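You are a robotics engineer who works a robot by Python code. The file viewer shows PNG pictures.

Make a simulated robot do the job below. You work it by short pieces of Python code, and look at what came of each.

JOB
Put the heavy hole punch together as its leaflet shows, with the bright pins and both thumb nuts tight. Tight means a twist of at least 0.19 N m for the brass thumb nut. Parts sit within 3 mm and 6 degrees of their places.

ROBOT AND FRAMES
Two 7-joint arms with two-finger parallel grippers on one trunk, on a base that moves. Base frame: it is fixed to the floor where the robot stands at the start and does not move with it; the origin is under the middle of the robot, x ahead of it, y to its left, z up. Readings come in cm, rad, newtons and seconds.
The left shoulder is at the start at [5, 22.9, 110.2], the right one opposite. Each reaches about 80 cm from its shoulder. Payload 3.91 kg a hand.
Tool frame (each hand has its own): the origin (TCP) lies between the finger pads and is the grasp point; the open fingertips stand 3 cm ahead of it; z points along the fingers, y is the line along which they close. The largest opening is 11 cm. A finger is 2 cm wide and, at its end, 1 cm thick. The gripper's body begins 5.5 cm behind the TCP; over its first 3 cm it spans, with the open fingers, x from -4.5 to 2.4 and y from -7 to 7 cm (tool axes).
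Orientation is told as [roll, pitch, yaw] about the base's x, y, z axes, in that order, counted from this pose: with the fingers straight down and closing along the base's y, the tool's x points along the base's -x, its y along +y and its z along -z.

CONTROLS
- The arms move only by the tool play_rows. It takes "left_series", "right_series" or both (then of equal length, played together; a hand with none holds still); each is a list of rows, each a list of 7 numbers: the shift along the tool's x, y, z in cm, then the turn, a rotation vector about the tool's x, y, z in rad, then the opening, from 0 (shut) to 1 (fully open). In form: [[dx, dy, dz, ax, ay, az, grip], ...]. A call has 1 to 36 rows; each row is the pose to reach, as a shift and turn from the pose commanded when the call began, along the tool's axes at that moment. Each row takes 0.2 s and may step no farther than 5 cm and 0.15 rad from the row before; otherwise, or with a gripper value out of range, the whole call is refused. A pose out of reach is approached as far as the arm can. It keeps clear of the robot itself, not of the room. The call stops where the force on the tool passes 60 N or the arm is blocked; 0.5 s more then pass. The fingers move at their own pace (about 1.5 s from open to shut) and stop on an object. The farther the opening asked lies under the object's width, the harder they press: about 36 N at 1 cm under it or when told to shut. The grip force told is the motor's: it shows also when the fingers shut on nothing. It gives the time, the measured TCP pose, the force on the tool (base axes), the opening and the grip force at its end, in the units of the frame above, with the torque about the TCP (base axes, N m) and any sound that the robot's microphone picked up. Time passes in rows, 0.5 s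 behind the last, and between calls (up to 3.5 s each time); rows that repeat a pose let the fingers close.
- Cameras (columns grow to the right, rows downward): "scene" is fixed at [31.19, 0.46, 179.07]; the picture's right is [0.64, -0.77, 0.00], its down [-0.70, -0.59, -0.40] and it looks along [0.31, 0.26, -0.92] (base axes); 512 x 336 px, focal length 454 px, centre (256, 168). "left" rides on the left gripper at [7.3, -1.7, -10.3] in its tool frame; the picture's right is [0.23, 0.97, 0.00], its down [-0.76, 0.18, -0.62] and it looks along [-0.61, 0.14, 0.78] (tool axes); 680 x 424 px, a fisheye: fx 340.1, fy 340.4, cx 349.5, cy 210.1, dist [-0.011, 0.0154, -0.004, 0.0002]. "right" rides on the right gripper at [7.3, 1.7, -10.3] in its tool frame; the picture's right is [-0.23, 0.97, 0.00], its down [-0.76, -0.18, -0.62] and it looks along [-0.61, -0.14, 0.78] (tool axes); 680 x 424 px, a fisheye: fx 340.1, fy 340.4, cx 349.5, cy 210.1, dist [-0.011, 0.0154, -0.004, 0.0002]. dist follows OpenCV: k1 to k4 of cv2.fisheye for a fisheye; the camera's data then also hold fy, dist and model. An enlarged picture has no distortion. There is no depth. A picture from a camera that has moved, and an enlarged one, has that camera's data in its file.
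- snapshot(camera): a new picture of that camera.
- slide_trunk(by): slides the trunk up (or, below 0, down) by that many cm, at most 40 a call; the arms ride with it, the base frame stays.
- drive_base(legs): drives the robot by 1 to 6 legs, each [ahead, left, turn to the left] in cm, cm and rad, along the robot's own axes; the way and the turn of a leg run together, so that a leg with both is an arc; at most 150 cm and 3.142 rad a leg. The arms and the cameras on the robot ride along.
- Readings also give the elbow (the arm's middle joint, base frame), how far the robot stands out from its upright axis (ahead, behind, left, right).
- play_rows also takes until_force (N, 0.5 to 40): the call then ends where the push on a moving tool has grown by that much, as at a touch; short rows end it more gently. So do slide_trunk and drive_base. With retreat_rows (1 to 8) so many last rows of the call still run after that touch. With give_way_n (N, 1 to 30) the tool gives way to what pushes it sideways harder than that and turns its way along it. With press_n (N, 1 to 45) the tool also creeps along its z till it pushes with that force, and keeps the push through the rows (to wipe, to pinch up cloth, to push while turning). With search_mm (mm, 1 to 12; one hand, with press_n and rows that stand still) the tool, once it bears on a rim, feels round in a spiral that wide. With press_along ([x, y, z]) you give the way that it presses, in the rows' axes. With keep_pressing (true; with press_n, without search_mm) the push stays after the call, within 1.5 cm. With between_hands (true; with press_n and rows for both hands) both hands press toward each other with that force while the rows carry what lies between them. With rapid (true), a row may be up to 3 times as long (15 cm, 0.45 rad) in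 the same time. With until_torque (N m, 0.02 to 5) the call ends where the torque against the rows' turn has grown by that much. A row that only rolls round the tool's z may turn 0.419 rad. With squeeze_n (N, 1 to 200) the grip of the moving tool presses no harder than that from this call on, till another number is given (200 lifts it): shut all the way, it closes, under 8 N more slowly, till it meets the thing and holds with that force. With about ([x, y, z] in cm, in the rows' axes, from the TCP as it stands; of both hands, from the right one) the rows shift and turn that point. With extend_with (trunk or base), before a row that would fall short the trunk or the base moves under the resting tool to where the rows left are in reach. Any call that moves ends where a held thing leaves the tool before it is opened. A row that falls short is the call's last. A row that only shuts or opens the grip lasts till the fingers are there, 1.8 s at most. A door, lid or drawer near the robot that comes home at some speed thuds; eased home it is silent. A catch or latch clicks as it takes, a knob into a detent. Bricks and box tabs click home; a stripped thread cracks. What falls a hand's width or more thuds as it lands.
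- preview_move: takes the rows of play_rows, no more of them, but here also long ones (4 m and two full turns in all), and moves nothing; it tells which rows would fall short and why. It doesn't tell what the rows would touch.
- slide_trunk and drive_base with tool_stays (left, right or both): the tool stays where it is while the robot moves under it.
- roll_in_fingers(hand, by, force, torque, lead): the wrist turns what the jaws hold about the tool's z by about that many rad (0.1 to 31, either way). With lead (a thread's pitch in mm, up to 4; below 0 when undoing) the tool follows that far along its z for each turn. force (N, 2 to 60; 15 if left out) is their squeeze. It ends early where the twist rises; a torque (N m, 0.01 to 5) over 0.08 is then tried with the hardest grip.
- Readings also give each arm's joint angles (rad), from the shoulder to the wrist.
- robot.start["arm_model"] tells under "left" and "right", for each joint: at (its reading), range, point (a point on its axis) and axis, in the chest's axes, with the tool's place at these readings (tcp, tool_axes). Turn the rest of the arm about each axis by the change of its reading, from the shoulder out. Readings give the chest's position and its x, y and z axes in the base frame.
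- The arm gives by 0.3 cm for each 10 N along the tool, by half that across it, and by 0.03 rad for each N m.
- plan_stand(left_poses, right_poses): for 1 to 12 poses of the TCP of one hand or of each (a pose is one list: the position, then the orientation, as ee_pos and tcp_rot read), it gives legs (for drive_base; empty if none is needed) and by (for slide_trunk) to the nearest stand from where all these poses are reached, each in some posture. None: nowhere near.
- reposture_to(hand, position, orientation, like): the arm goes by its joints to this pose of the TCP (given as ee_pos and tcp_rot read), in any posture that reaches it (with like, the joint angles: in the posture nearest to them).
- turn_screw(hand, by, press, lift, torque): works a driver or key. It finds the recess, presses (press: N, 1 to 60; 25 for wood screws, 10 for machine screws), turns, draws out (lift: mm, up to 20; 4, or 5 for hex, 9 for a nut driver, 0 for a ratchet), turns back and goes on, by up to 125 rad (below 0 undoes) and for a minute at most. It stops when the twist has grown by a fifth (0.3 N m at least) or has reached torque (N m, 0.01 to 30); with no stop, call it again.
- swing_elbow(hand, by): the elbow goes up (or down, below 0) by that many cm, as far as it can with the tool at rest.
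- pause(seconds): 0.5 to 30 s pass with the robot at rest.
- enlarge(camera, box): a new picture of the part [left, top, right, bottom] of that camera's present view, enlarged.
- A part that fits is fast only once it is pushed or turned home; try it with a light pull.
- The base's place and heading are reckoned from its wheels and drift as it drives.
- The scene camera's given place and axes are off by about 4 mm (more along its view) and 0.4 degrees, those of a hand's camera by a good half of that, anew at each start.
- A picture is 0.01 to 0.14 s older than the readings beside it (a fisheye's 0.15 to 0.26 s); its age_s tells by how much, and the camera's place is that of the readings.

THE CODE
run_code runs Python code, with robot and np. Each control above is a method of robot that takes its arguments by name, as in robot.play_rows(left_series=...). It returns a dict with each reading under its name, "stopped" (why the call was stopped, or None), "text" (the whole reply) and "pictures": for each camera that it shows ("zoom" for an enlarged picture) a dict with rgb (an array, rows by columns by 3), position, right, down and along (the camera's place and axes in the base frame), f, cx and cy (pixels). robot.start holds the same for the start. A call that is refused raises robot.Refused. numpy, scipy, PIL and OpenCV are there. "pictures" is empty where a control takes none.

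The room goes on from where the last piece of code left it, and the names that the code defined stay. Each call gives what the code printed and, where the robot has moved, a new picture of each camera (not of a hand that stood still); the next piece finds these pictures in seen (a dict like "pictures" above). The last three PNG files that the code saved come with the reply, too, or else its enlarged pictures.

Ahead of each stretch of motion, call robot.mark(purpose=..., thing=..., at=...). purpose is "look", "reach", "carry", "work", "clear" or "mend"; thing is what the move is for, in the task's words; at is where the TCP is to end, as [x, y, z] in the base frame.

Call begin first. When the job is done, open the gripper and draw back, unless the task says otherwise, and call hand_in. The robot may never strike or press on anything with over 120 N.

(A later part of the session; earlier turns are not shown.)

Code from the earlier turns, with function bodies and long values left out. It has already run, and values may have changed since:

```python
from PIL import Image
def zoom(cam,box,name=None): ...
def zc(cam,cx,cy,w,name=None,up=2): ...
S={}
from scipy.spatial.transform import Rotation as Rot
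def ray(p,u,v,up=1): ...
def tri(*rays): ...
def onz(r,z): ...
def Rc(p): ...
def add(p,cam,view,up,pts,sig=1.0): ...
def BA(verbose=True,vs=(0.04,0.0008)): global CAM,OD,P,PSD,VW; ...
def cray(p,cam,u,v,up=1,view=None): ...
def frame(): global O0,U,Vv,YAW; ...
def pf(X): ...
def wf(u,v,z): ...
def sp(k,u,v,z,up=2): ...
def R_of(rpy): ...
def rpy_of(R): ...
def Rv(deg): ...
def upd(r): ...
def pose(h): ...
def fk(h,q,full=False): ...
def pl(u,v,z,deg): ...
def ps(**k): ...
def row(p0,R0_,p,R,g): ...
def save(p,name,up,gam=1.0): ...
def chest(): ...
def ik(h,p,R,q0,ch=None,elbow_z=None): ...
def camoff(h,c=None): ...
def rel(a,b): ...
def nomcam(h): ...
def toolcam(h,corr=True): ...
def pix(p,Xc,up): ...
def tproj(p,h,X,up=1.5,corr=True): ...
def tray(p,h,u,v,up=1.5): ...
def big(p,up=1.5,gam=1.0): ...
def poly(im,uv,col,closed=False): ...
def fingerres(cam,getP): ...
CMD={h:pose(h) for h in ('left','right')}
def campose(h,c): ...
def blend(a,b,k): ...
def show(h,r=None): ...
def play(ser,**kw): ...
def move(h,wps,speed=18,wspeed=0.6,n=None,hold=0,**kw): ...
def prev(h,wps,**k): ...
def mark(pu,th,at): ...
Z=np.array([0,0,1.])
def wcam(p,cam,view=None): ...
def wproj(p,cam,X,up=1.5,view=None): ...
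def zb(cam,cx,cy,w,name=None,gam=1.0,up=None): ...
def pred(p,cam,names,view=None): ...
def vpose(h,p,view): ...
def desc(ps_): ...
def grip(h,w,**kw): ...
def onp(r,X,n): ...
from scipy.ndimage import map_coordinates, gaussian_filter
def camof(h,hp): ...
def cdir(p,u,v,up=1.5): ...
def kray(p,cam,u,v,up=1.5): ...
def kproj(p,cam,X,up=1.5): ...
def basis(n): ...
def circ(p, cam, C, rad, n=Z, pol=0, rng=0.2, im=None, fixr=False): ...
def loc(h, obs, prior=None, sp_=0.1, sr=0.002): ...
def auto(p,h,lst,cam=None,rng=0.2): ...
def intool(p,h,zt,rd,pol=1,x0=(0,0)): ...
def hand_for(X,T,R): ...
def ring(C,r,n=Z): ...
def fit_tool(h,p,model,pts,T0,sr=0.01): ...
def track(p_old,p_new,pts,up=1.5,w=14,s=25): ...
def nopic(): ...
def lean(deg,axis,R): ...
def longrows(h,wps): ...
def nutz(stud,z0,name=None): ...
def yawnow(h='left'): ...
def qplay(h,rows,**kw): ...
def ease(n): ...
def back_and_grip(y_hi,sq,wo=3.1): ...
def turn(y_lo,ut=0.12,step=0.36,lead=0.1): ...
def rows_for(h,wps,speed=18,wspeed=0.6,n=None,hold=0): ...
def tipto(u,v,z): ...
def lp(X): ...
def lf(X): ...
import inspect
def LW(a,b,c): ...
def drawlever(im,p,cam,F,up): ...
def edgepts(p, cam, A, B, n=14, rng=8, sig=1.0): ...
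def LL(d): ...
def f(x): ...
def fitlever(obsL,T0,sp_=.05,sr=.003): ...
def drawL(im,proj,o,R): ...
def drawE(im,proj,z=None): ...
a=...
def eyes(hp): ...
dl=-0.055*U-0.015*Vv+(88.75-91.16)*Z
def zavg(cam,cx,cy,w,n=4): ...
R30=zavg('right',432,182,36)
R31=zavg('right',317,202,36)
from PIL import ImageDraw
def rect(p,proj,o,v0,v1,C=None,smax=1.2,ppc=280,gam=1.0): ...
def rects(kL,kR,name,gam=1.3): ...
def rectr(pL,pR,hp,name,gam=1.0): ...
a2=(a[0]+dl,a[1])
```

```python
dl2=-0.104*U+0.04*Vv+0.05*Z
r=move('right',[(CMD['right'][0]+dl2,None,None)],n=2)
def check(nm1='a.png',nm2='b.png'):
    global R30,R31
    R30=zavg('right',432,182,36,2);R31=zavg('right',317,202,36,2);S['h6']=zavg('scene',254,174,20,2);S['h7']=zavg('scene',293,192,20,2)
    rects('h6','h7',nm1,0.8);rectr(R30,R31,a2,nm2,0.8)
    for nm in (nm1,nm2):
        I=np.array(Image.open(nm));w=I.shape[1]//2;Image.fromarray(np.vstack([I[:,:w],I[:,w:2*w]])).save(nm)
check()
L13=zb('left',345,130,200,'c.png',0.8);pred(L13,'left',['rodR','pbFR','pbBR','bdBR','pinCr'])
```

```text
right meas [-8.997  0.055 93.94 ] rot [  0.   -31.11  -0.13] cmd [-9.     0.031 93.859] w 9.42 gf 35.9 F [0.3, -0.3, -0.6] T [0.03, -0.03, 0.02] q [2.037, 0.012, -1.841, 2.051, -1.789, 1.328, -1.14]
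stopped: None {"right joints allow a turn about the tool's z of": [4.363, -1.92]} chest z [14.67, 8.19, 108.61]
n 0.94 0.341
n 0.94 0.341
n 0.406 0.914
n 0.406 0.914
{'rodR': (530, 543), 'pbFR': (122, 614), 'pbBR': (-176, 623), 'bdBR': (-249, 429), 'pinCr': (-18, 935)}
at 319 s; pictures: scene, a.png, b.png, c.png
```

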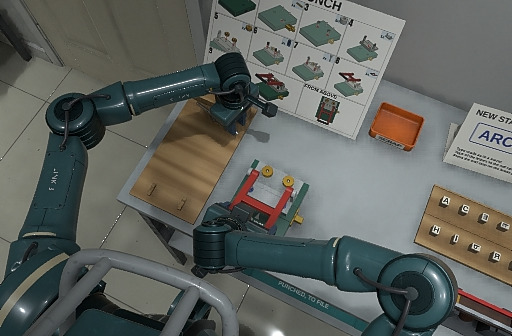

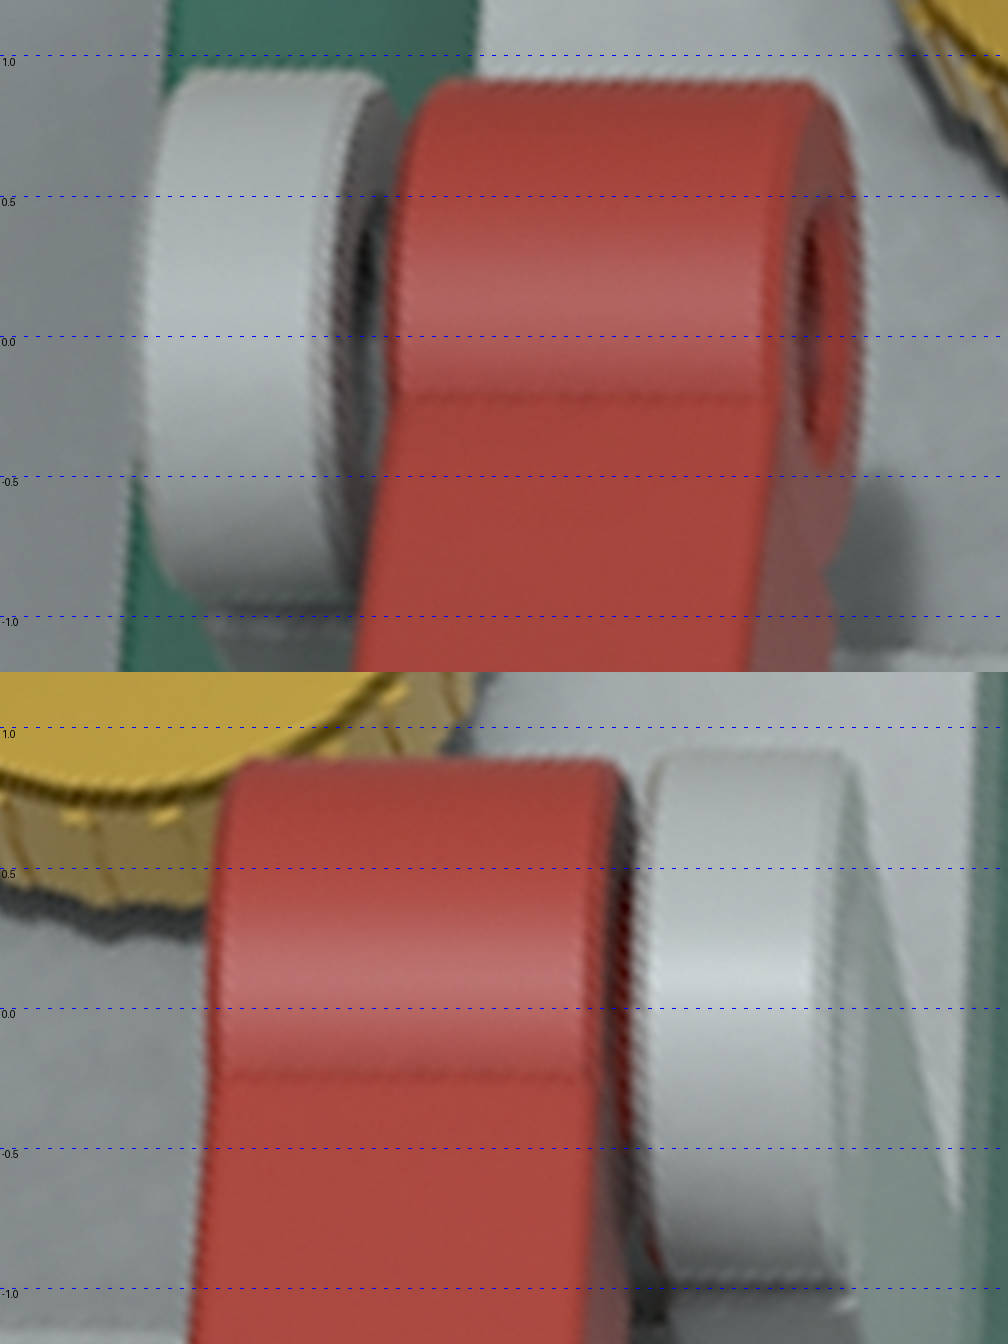

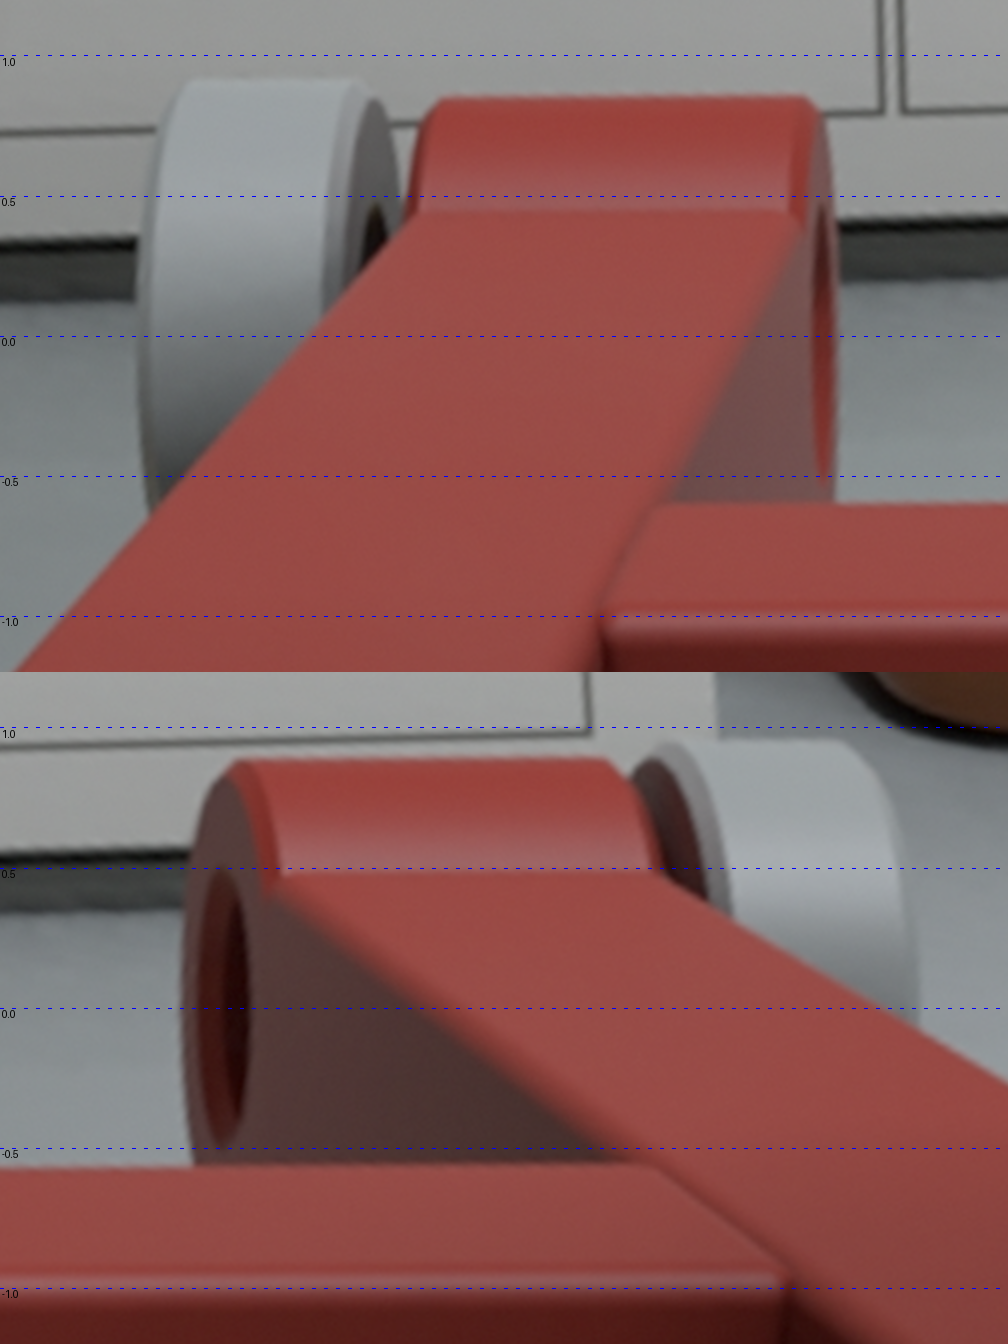

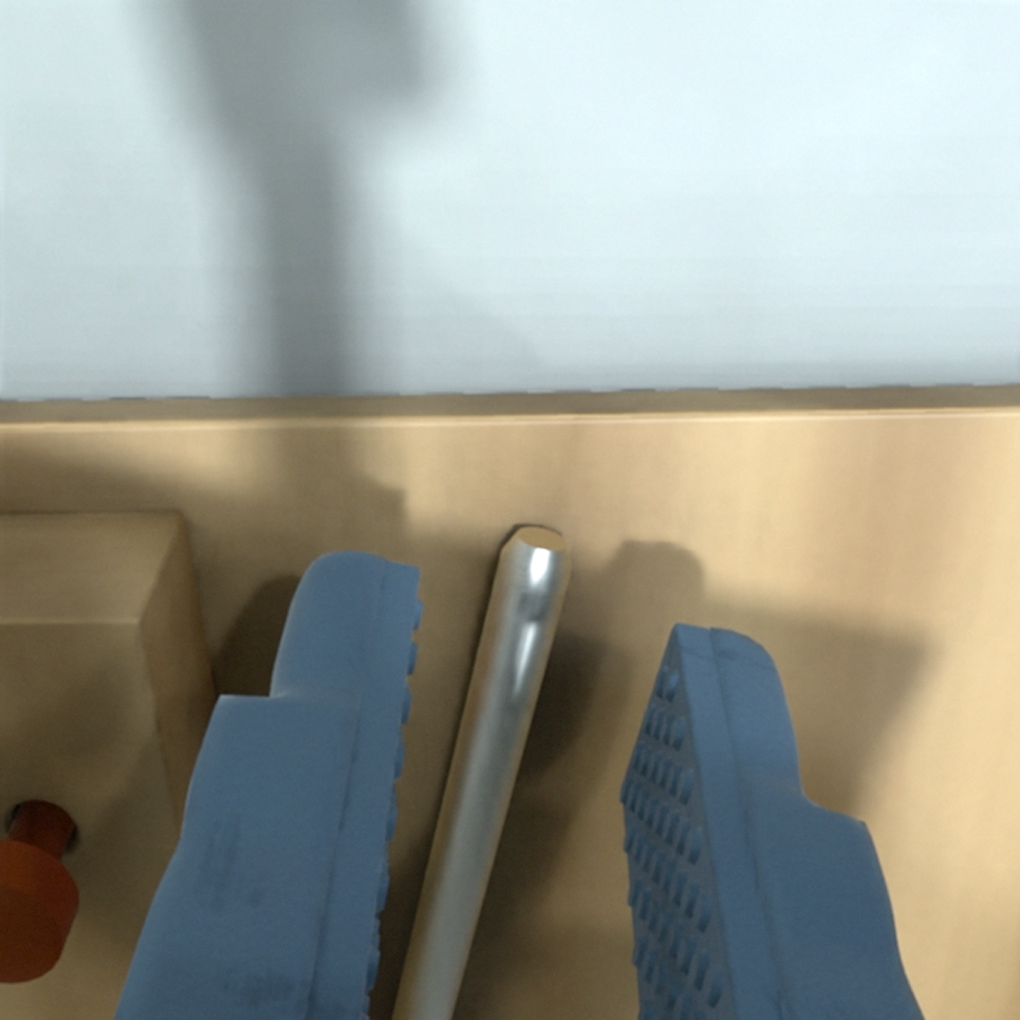

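```python
L14=zb('left',300,150,260,'a.png',0.8);pred(L14,'left',['rodR','pbFR','pbBR','bdBR','pinCr'])
hl=blend(campose('left',L13),CMD['left'],.5);print(desc(hl),desc(pose('left')),desc(CMD['left']))
cam=camof('left',hl)
A=onz(kray(L13,cam,541,538),80.97);B=onz(kray(L13,cam,424,1020),80.97);print(pf(A),pf(B),np.degrees(np.arctan2((B-A)@Vv,(B-A)@U)))
print(hl[1].T@(A-hl[0]),hl[1].T@(B-hl[0]))
# finger tip corners in the tool frame
t,Rt=toolcam('left')
for uv,y in (((675,624),1.15),((621,797),1.15),((419,567),-1.15)):
    d=Rt@cdir(L13,*uv);print(t+d*(3.0-t[2])/d[2])
```

```text
{'rodR': (721, 493), 'pbFR': (427, 544), 'pbBR': (213, 551), 'bdBR': (161, 411), 'pinCr': (327, 775)}
(array([12.736, 14.5  , 86.834]), array([ 0.09, -0.05, 78.14])) (array([12.82 , 14.572, 86.77 ]), array([ 0.23, -0.06, 77.96])) (array([12.744, 14.565, 86.88 ]), array([ 0.  ,  0.  , 78.25]))
[12.583 14.283 80.97 ] [14.079 21.496 80.97 ] 78.28215050641343
[0.249 0.096 5.864] [-7.117  0.115  5.871]
[0.936 1.223 3.   ]
[-1.065  1.229  3.   ]
[ 0.968 -1.234  3.   ]
at 319 s; pictures: a.png
```

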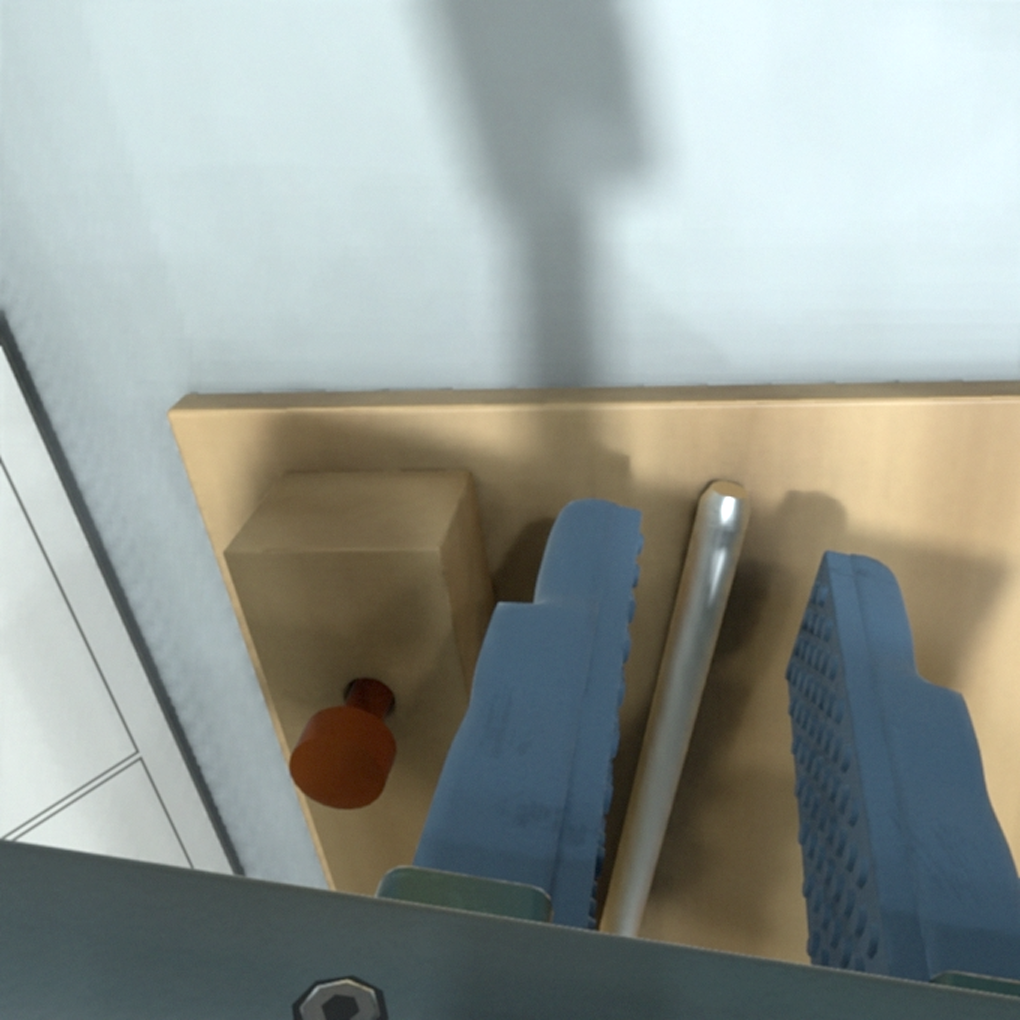

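```python
al=loc('left',[(L14,{'rodR':(728,489),'pbFR':(439,547),'pbBR':(225,552),'bdBR':(168,412)})])
cam=camof('left',al);A=onz(kray(L13,cam,541,538),80.97);B=onz(kray(L13,cam,424,1020),80.97)
print(al[1].T@(A-al[0]),al[1].T@(B-al[0]),[ (n,(al[1].T@(P[n]-al[0])).round(2)) for n in ('pbFR','pbFL','pinCr')])
wl=[(wf(12.7,14.5,83.7),Rv(78.25),0),(wf(12.5,14,89),Rv(78.25),0),(wf(11,2,93.5),Rv(84),0),(wf(9.5,-14,93),Rv(90),0),(wf(6,-19.8,92),Rv(90),0),(wf(2.4,-19.7,91.5),Rv(90),0),(wf(2.4,-13,91.5),Rv(90),0),(wf(2.4,-6.6,91.5),Rv(90),0)]
print(robot.preview_move(left_series=longrows('left',wl))['text'])
```

```text
loc (array([12.852, 14.415, 86.818]), array([ 0.17, -0.07, 78.03])) res [3.  1.7 0.9 1.3] cmd [12.744 14.565 86.88 ]
[0.256 0.094 5.848] [-7.104  0.113  5.857] [('pbFR', array([-0.49, -3.86,  3.69])), ('pbFL', array([-14.95,  -0.29,   3.72])), ('pinCr', array([-3.27, -4.68,  1.8 ]))]
every row is in reach
at 319 s; pictures: scene
```

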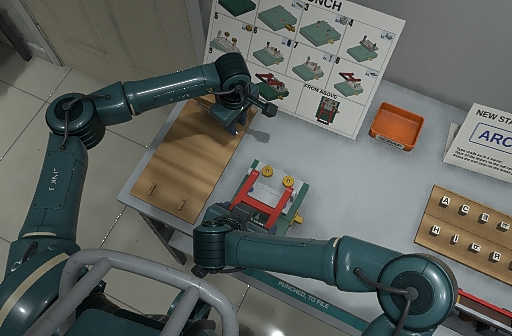

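```python
p0,R0_=CMD['left'];tg=p0+R0_@np.array([0.03,0.095,3.14])
mark('reach','hinge rod',tg)
r=move('left',[(tg,None,None)],speed=3,until_force=4,hold=2)
L15=zb('left',340,175,110,'a.png',0.8)
```

```text
left meas [12.537 14.539 83.86 ] rot [ 0.11 -0.06 77.96] cmd [12.645 14.555 83.74 ] w 2.26 gf 0.0 F [0.5, -0.2, 2.7] T [0.02, -0.01, 0.02] q [1.464, 0.623, -1.583, 1.286, -1.632, 1.477, -1.028]
stopped: None {'left_mean force': [-0.39, 0.7, 2.55], 'right_mean force': [0.12, -0.03, -0.79], "left joints allow a turn about the tool's z of": [1.92, -4.014]} chest z [14.65, 8.18, 108.62]
at 321 s; pictures: scene, left, a.png
```

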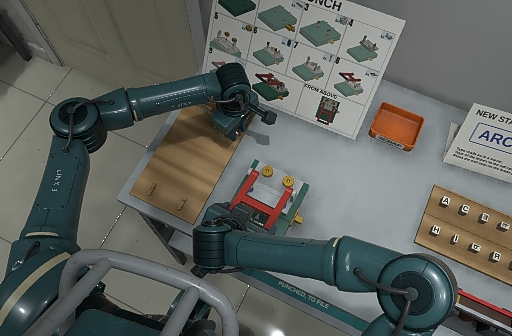

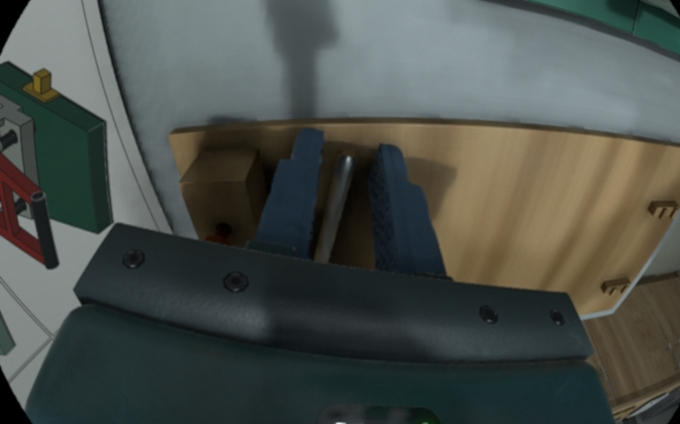

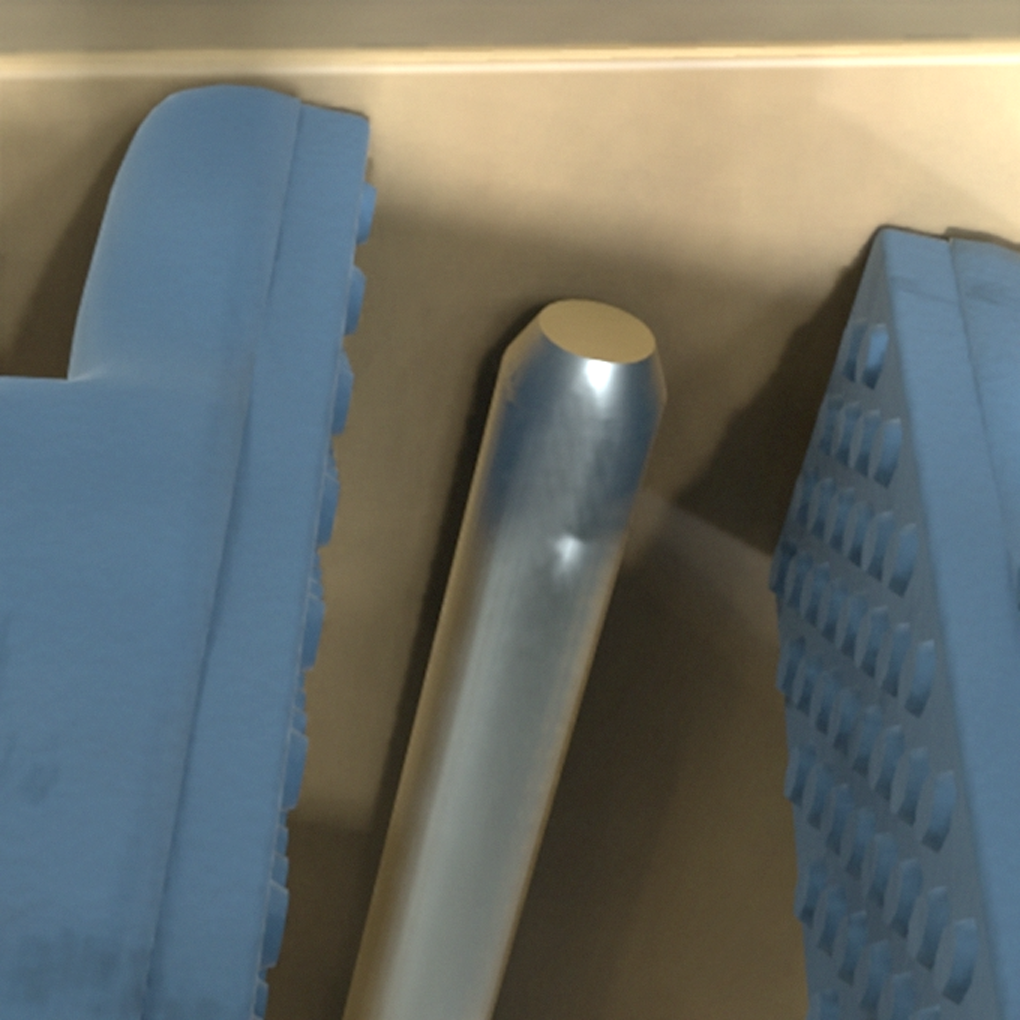

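```python
def tz(p,uv,z):
    t,Rt=toolcam('left');d=Rt@cdir(p,*uv);return t+d*(z-t[2])/d[2]
for zt in (3.0,3.1,3.2):
    print(zt,tz(L15,(597,331),zt-.39),tz(L15,(419,1020),zt-.39),tz(L15,(885,227),zt),tz(L15,(775,560),zt),tz(L15,(369,116),zt))
print(np.linalg.norm(tz(L15,(345,1020),2.7)-tz(L15,(494,1020),2.7)),np.linalg.norm(tz(L15,(540,318),2.7)-tz(L15,(655,345),2.7)))
```

```text
3.0 [ 0.343 -0.013  2.61 ] [-4.061 -0.017  2.61 ] [0.968 1.228 3.   ] [-0.941  1.204  3.   ] [ 0.98  -1.227  3.   ]
3.1 [ 0.289 -0.001  2.71 ] [-4.15  -0.005  2.71 ] [0.92  1.249 3.1  ] [-1.003  1.225  3.1  ] [ 0.933 -1.225  3.1  ]
3.2 [0.235 0.011 2.81 ] [-4.239  0.007  2.81 ] [0.873 1.271 3.2  ] [-1.066  1.247  3.2  ] [ 0.886 -1.222  3.2  ]
0.8292925316513716 0.5573023513444615
at 321 s; pictures: none, as the robot has not moved
```

```python
r=play({'left':[[0,0,-0.11,0,0,0,1.7/11],[0,0,-0.11,0,0,0,0.9/11]]+[[0,0,-0.11,0,0,0,0]]*4},squeeze_n=200)
L16=zb('left',340,175,110,'a.png',0.8)
S['r0']=zb('scene',205,110,60,'b.png',0.8)
```

```text
left meas [12.535 14.53  83.86 ] rot [ 0.06 -0.06 77.96] cmd [12.645 14.555 83.85 ] w 0.67 gf 36.7 F [0.2, -0.5, 0.6] T [0.0, -0.02, -0.02] q [1.464, 0.627, -1.583, 1.29, -1.634, 1.475, -1.026]
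stopped: None {'left_mean force': [-0.14, 0.06, 0.94], 'right_mean force': [-0.06, 0.01, -0.73], "left joints allow a turn about the tool's z of": [1.92, -4.014]} chest z [14.67, 8.18, 108.62]
at 323 s; pictures: scene, left, a.png, b.png
```

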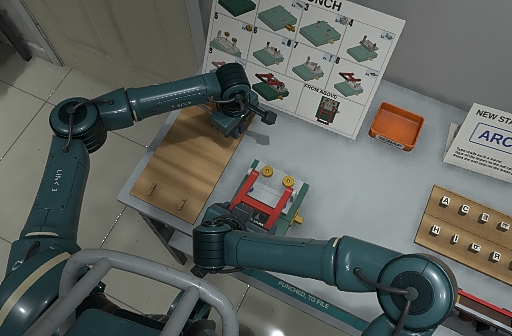

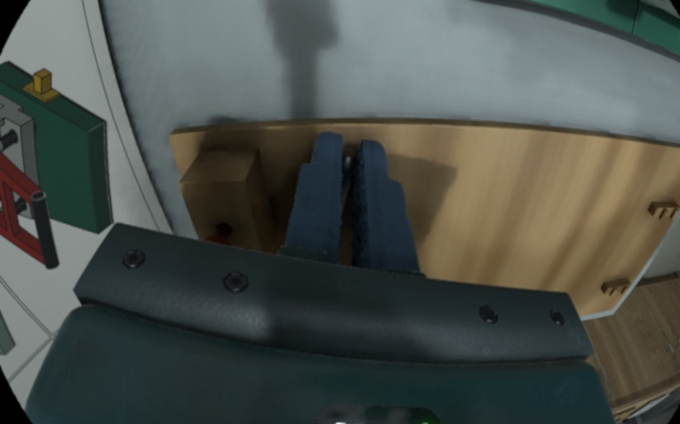

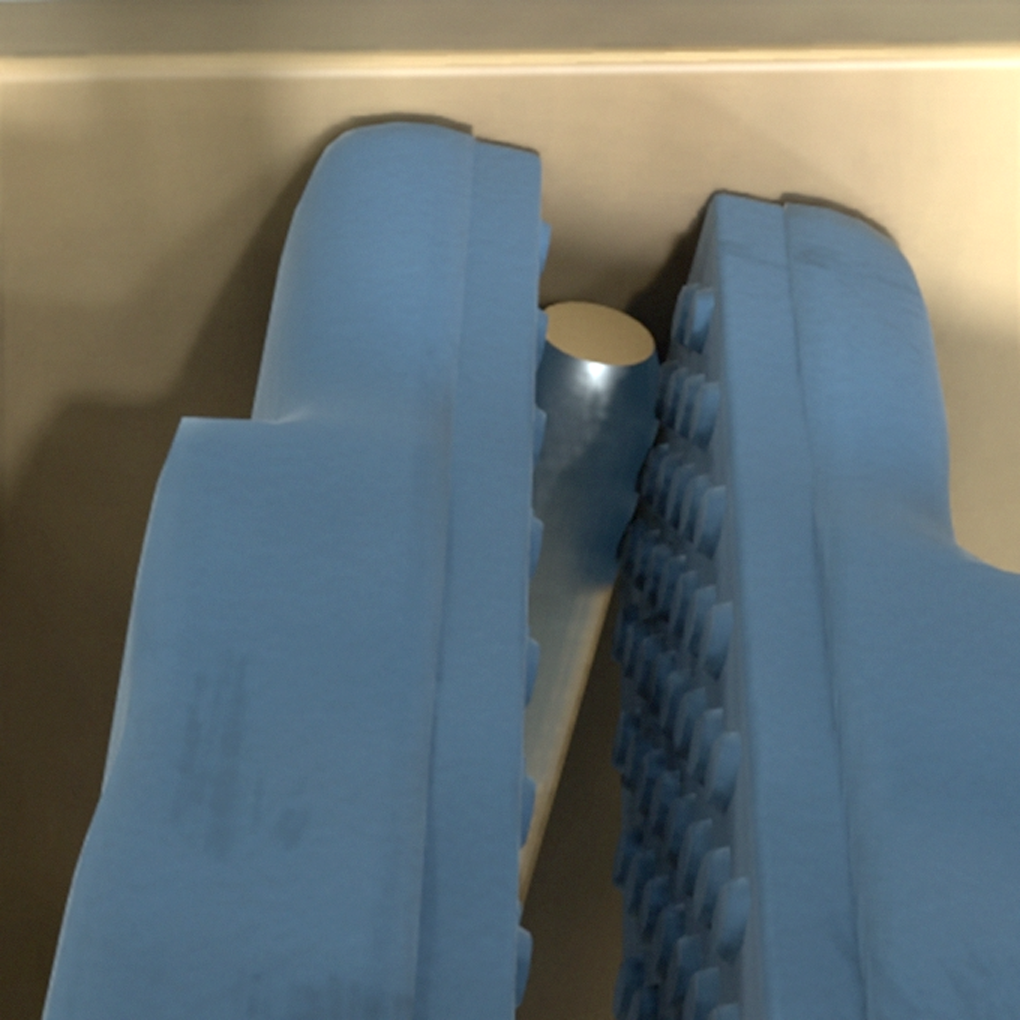

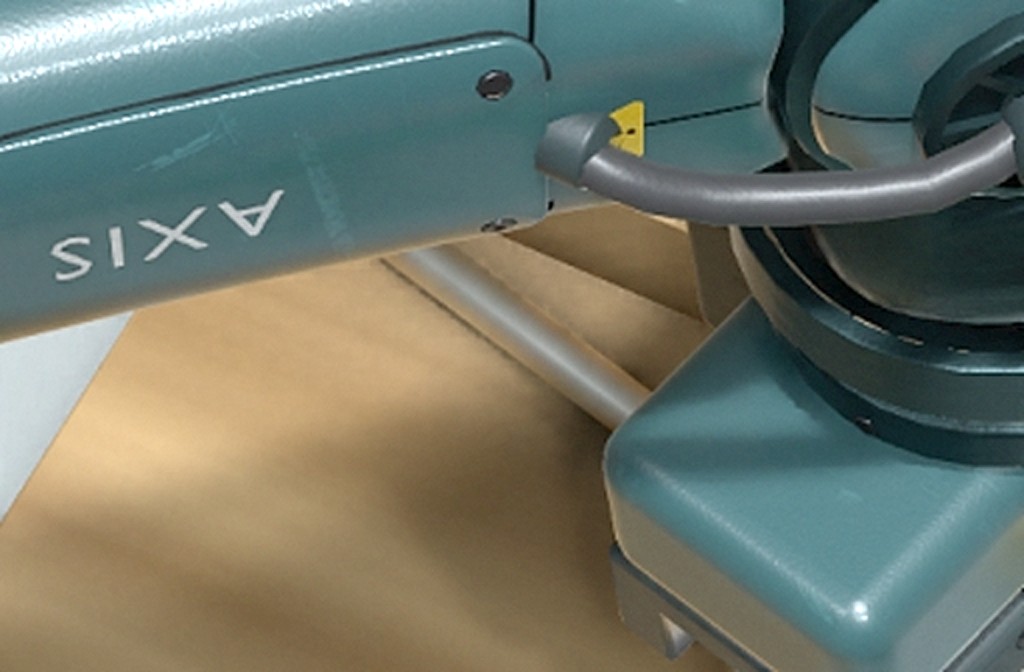

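```python
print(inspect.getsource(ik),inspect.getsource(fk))
print({k:v for k,v in r.items() if 'elbow' in k})
print(pf(np.array(r['left_elbow'])) if 'left_elbow' in r else [k for k in r])
```

```text
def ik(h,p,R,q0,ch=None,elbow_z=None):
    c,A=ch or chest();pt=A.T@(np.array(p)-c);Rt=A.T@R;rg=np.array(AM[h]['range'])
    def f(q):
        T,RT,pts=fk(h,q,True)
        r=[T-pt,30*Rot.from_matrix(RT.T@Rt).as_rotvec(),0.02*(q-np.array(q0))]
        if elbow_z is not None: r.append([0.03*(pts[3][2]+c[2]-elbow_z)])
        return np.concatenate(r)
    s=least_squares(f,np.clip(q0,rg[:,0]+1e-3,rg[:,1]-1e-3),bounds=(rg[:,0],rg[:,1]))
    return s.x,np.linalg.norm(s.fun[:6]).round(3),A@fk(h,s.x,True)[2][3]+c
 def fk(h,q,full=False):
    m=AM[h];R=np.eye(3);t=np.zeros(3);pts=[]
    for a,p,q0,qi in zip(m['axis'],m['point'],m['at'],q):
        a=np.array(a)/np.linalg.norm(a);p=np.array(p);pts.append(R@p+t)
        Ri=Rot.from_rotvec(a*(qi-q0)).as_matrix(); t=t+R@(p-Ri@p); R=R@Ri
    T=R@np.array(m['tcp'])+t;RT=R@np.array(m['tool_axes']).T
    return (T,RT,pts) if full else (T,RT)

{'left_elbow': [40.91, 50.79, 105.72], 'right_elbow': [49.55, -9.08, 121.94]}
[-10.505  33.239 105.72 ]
at 323 s; pictures: none, as the robot has not moved
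```

```python
ql=np.array([1.464, 0.627, -1.583, 1.29, -1.634, 1.475, -1.026]);qr=np.array([2.037, 0.012, -1.841, 2.051, -1.789, 1.328, -1.14])
c_,A_=chest()
def jp(h,q): return [A_@p+c_ for p in fk(h,q,True)[2]]
print([pf(p).round(1) for p in jp('right',qr)]);print([pf(p).round(1) for p in jp('left',ql)])
so=cray(S['h7'],'scene',0,0)[0]
def segd(a,b,c,d):
    s=np.linspace(0,1,80);Pq=a+np.outer(s,b-a);Q=c+np.outer(s,d-c);D=np.linalg.norm(Pq[:,None]-Q[None],axis=2);return D.min()
JR=jp('right',qr)
for ln in (0,15,30,-15):
    Rq=Rot.from_rotvec(Vv*np.radians(ln)).as_matrix()@Rv(90);q=ql.copy()
    for v in (10,0,-6.6,-12,-19.7):
        p=wf(2.4,v,88.76)-Rq@np.array([0,0,2.72]);q,e,el=ik('left',p,Rq,q);J=jp('left',q)
        if v<0: print(ln,v,e,q.round(2),'elb',pf(J[3]).round(1),'wr',pf(J[5]).round(1),'LOS earR %.1f earL %.1f'%(segd(J[3],J[5],so,wf(2.4,-6,88.76)),segd(J[3],J[5],so,wf(2.4,4,88.76))),'to right wrist %.1f'%segd(J[3],J[5],JR[5],CMD['right'][0]))
```

```text
[array([-41.3, -20. , 108.6]), array([-41.9, -26.4, 108.6]), array([-33.6, -27.2, 112.8]), array([-13.9, -27.3, 122.1]), array([-14.3, -18.1, 118.7]), array([-18.8,  -0.1, 110.2]), array([-15.9,  -0.1, 105.5])]
[array([-38.5,  12.8, 108.6]), array([-37.9,  19.3, 108.6]), array([-30. ,  24. , 107.8]), array([-10.4,  33.5, 105.8]), array([ -2.1,  28.4, 104.8]), array([ 12.7,  14.5, 102.8]), array([12.7, 14.5, 97.3])]
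0 -6.6 0.0 [ 1.59  0.24 -1.54  1.47 -1.55  1.61 -0.25] elb [ -7.   21.9 109.4] wr [  2.4  -6.6 110.5] LOS earR 7.4 earL 5.0 to right wrist 15.6
0 -12 0.0 [ 1.6   0.06 -1.54  1.3  -1.55  1.6  -0.25] elb [ -7.   16.5 109.4] wr [  2.4 -12.  110.5] LOS earR 5.7 earL 3.4 to right wrist 14.1
0 -19.7 0.0 [ 1.6  -0.21 -1.55  0.95 -1.56  1.6  -0.32] elb [ -8.9   8.1 109.5] wr [  2.4 -19.7 110.5] LOS earR 2.5 earL 0.6 to right wrist 10.4
15 -6.6 0.0 [ 1.58  0.16 -1.55  1.19 -1.33  1.71 -0.43] elb [ -6.8  19.5 109. ] wr [  8.   -6.6 109.7] LOS earR 11.3 earL 7.5 to right wrist 17.4
15 -12 0.0 [ 1.58 -0.02 -1.55  0.99 -1.34  1.71 -0.45] elb [ -7.3  13.8 109. ] wr [  8.  -12.  109.7] LOS earR 8.6 earL 4.8 to right wrist 14.6
15 -19.7 0.0 [ 1.59 -0.38 -1.56  0.47 -1.35  1.74 -0.61] elb [-11.2   3.4 109.2] wr [  8.  -19.7 109.7] LOS earR 2.4 earL 2.4 to right wrist 6.9
30 -6.6 0.0 [ 1.54  0.03 -1.54  0.84 -1.19  1.89 -0.61] elb [ -7.1  15.5 107.7] wr [ 13.3  -6.6 107.6] LOS earR 13.0 earL 7.8 to right wrist 16.5
30 -12 0.0 [ 1.55 -0.21 -1.56  0.52 -1.2   1.91 -0.69] elb [ -8.8   8.4 107.9] wr [ 13.3 -12.  107.6] LOS earR 8.5 earL 2.9 to right wrist 11.1
30 -19.7 2.985 [ 1.56 -0.4  -1.57  0.32 -1.19  1.86 -0.7 ] elb [-11.5   2.9 108.2] wr [ 10.8 -17.3 107.9] LOS earR 3.1 earL 2.4 to right wrist 6.0
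-15 -6.6 0.0 [ 1.56  0.28 -1.52  1.7  -1.84  1.6  -0.07] elb [ -7.1  23.2 108.4] wr [ -3.2  -6.6 109.7] LOS earR 2.2 earL 1.0 to right wrist 12.1
-15 -12 0.0 [ 1.56  0.1  -1.53  1.53 -1.84  1.6  -0.06] elb [ -6.9  17.8 108.5] wr [ -3.2 -12.  109.7] LOS earR 1.3 earL 0.3 to right wrist 11.5
-15 -19.7 0.0 [ 1.57 -0.15 -1.53  1.23 -1.85  1.58 -0.11] elb [ -8.3   9.9 108.7] wr [ -3.2 -19.7 109.7] LOS earR 0.3 earL 1.6 to right wrist 9.7
at 323 s; pictures: none, as the robot has not moved
```

```python
base=wl[:4]
for tgt in [(2.4,-19.3,91.5),(2.4,-21,91.5),(2.4,-23,91.5),(1,-19.3,91.5),(-1,-19.3,91.5),(-4,-19.3,91.5),(-8,-19.3,91.5),(-9,0,95)]:
    print(tgt,robot.preview_move(left_series=longrows('left',base+[(wf(*tgt),Rv(90),0)]))['text'][:400])
S['arm']=zb('scene',150,200,320,'a.png',0.8)
```

```text
(2.4, -19.3, 91.5) every row is in reach
(2.4, -21, 91.5) every row is in reach
(2.4, -23, 91.5) left hand would fall short: row 5 (row 5: the arm would meet the other arm; short by 2.8 cm and 0.0 rad; no clear posture reaches the last pose from here; it does with the base 10.0 cm ahead and 0.0 to the left; it does with the tool turned by [0.052, -0.262, 0.0] rad about the base axes; with extend_with the robot looks for a place from which the rows are in reach)
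(1, -19.3, 91.5) every row is in reach
(-1, -19.3, 91.5) every row is in reach
(-4, -19.3, 91.5) every row is in reach
(-8, -19.3, 91.5) every row is in reach
(-9, 0, 95) left hand would fall short: row 5 (row 5: the arm would meet the other arm; short by 0.4 cm and 0.0 rad; the last pose is in reach with the trunk moved by -15.0 cm; with extend_with the robot looks for a place from which the rows are in reach)
at 323 s; pictures: scene, a.png
```

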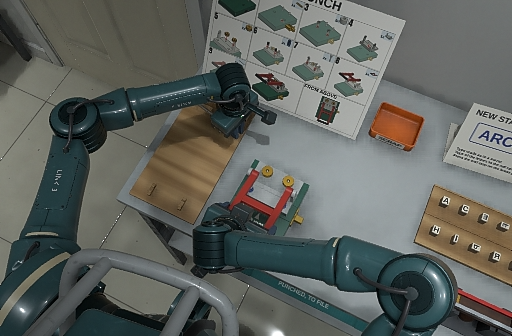

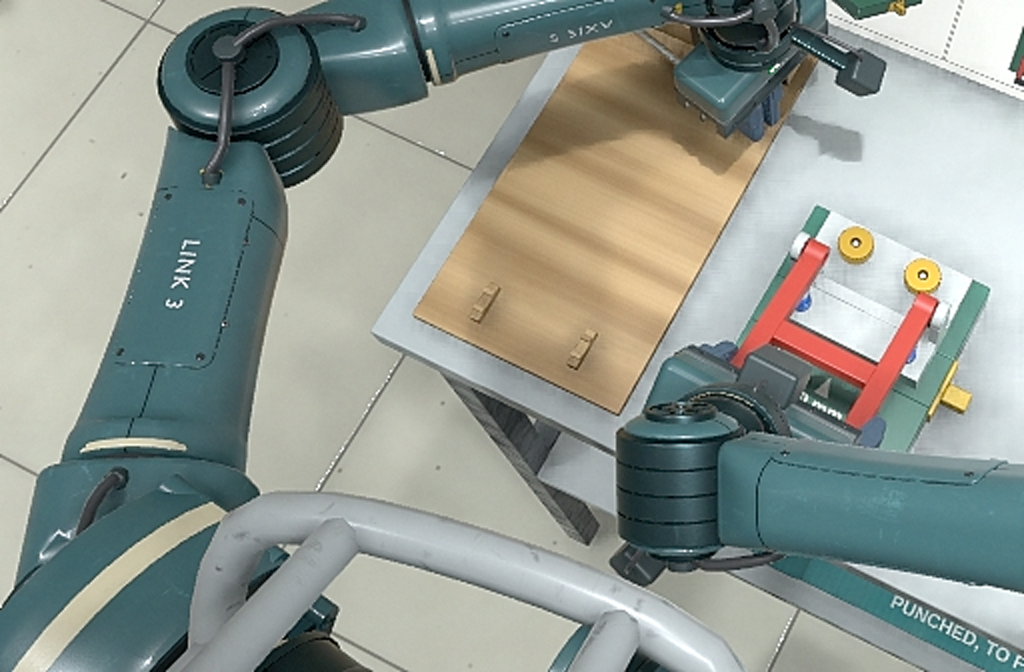

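```python
mark('carry','hinge rod',wf(2.4,-19.4,91.48))
p0,R0_=CMD['left']
wps=[(p0+3.2*Z-0.15*U,Rv(78.8),0),(wf(10.3,10.5,92.6),Rv(85),0),(wf(4.6,-3.0,94.4),Rv(90),0)]
rows=rows_for('left',wps,speed=12);n=len(rows)
rr=rows_for('right',[(CMD['right'][0]-0.03*U+0.02*Z+0.02*Vv,None,None)],n=n)
print(n,robot.preview_move(left_series=rows,right_series=rr)['text'])
r=play({'left':rows,'right':rr})
S['r1']=zb('scene',256,165,150,'a.png',0.8);R32=zb('right',440,190,260,'b.png',0.7);L17=zb('left',340,175,110,'c.png',0.8)
```

```text
13 every row is in reach
left meas [ 4.432 -3.099 94.23 ] rot [-0.11 -0.17 90.05] cmd [ 4.6 -3.  94.4] w 0.67 gf 36.1 F [0.1, 0.5, -0.2] T [-0.05, 0.0, 0.05] q [1.644, 0.319, -1.524, 1.459, -1.51, 1.649, -0.34]
right meas [-8.986  0.062 93.93 ] rot [  0.   -31.23  -0.13] cmd [-9.03   0.051 93.879] w 9.42 gf 36.2 F [-0.2, 0.3, -1.0] T [0.03, -0.02, -0.01] q [2.039, 0.012, -1.84, 2.051, -1.787, 1.33, -1.141]
stopped: None {"left joints allow a turn about the tool's z of": [2.618, -3.316], "right joints allow a turn about the tool's z of": [4.363, -1.92]} chest z [14.62, 8.18, 108.49]
at 326 s; pictures: scene, left, a.png, b.png, c.png
```

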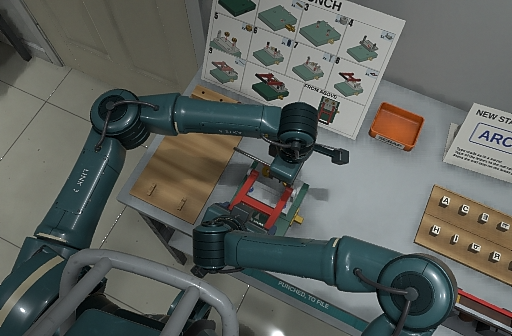

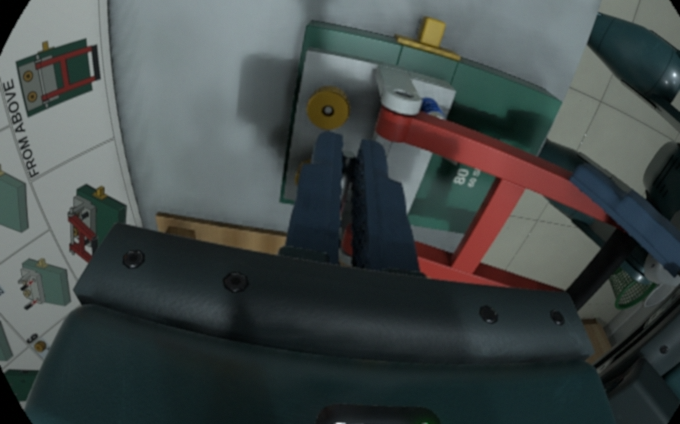

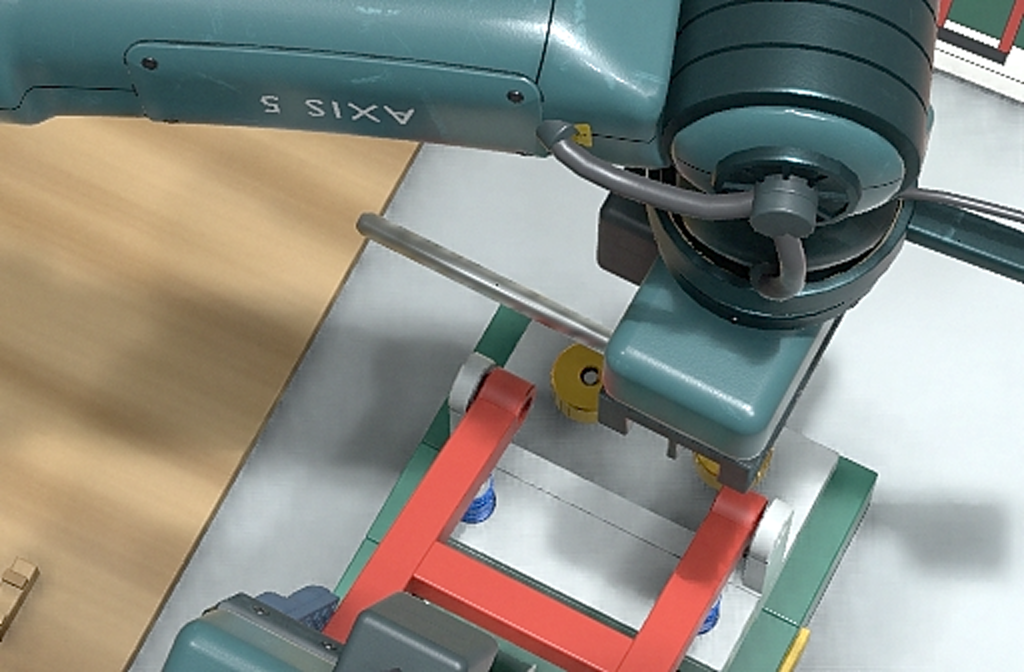

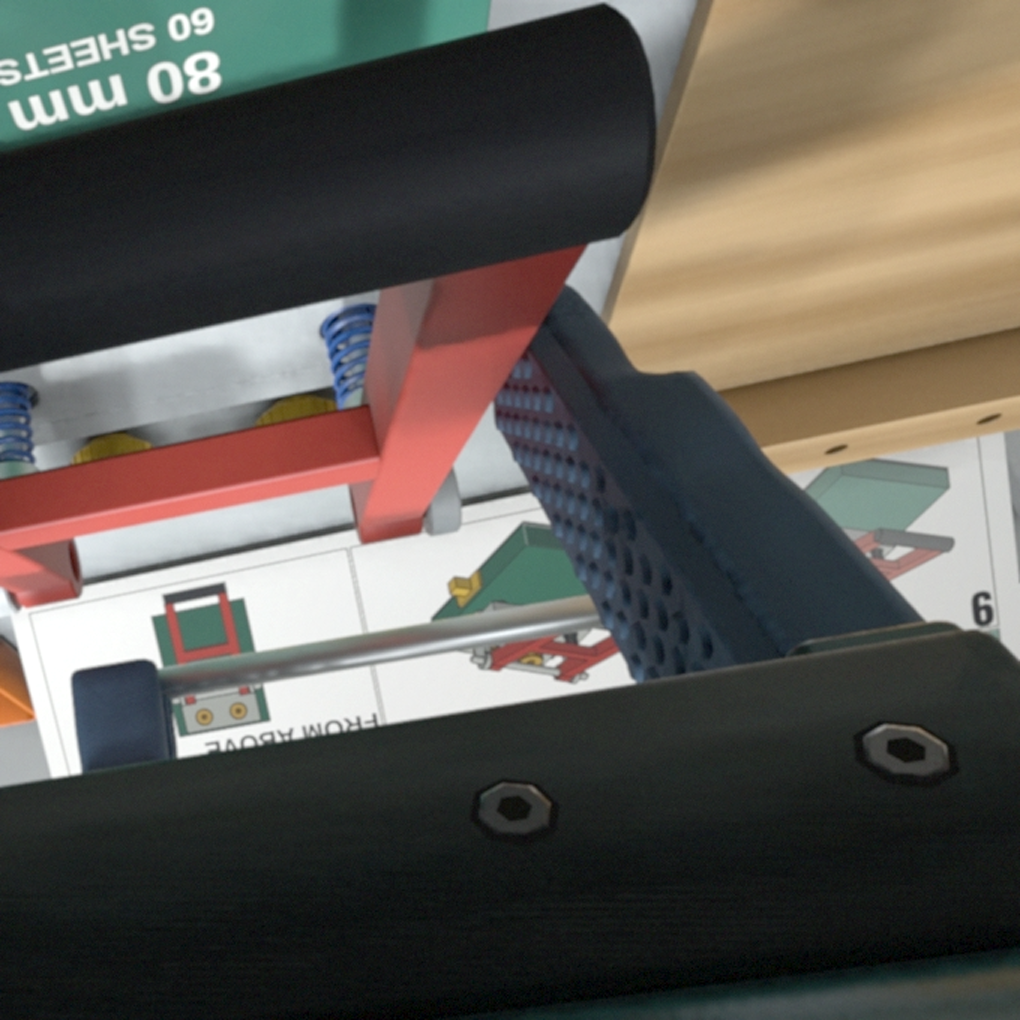

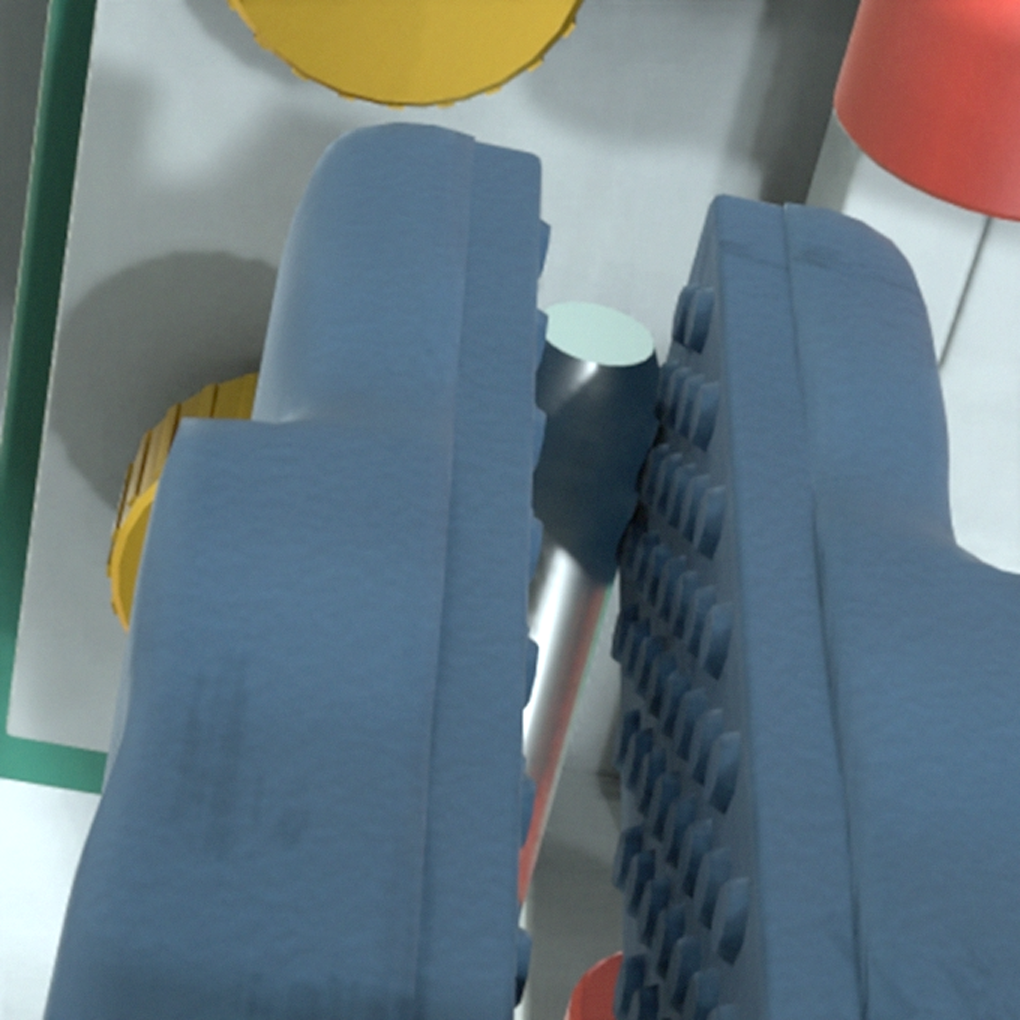

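```python
S['r2']=zavg('scene',250,158,85,2);R33=zavg('right',375,226,80,2);R34=zavg('right',455,214,80,2)
Cr=wf(4.6,0,91.68);cam2=camof('right',a2)
A=rect(S['r2'],lambda X:wproj(S['r2'],'scene',X,1),so,2,11,C=Cr,smax=1.0,ppc=150,gam=.8)
B=rect(R34,lambda X:kproj(R34,cam2,X,1),cam2[0],2,11,C=Cr,smax=1.0,ppc=150,gam=.8)
C_=rect(R33,lambda X:kproj(R33,cam2,X,1),cam2[0],-5,4,C=Cr,smax=1.0,ppc=150,gam=.8)
Image.fromarray(np.vstack([A,B,C_])).save('a.png')
L18=zb('left',385,100,200,'b.png',0.8);pred(L18,'left',['BR','BL','kc1','kc2','kearR','stR','lnRR','lnFR','kf2','FR'])
S['h6']=zavg('scene',254,174,20,2);S['h7']=zavg('scene',293,192,20,2);rects('h6','h7','c.png',.8)
I=np.array(Image.open('c.png'));w=I.shape[1]//2;Image.fromarray(np.vstack([I[:,:w],I[:,w:2*w]])).save('c.png')
```

```text
n 0.929 0.371
n 0.277 0.961
n 0.277 0.961
{'BR': (135, 225), 'BL': (37, 1040), 'kc1': (54, 1020), 'kc2': (142, 359), 'kearR': (566, 574), 'stR': (241, 648), 'lnRR': (568, 336), 'lnFR': (827, 404), 'kf2': (801, 550), 'FR': (1379, 548)}
n 0.94 0.341
n 0.94 0.341
at 326 s; pictures: a.png, b.png, c.png
```

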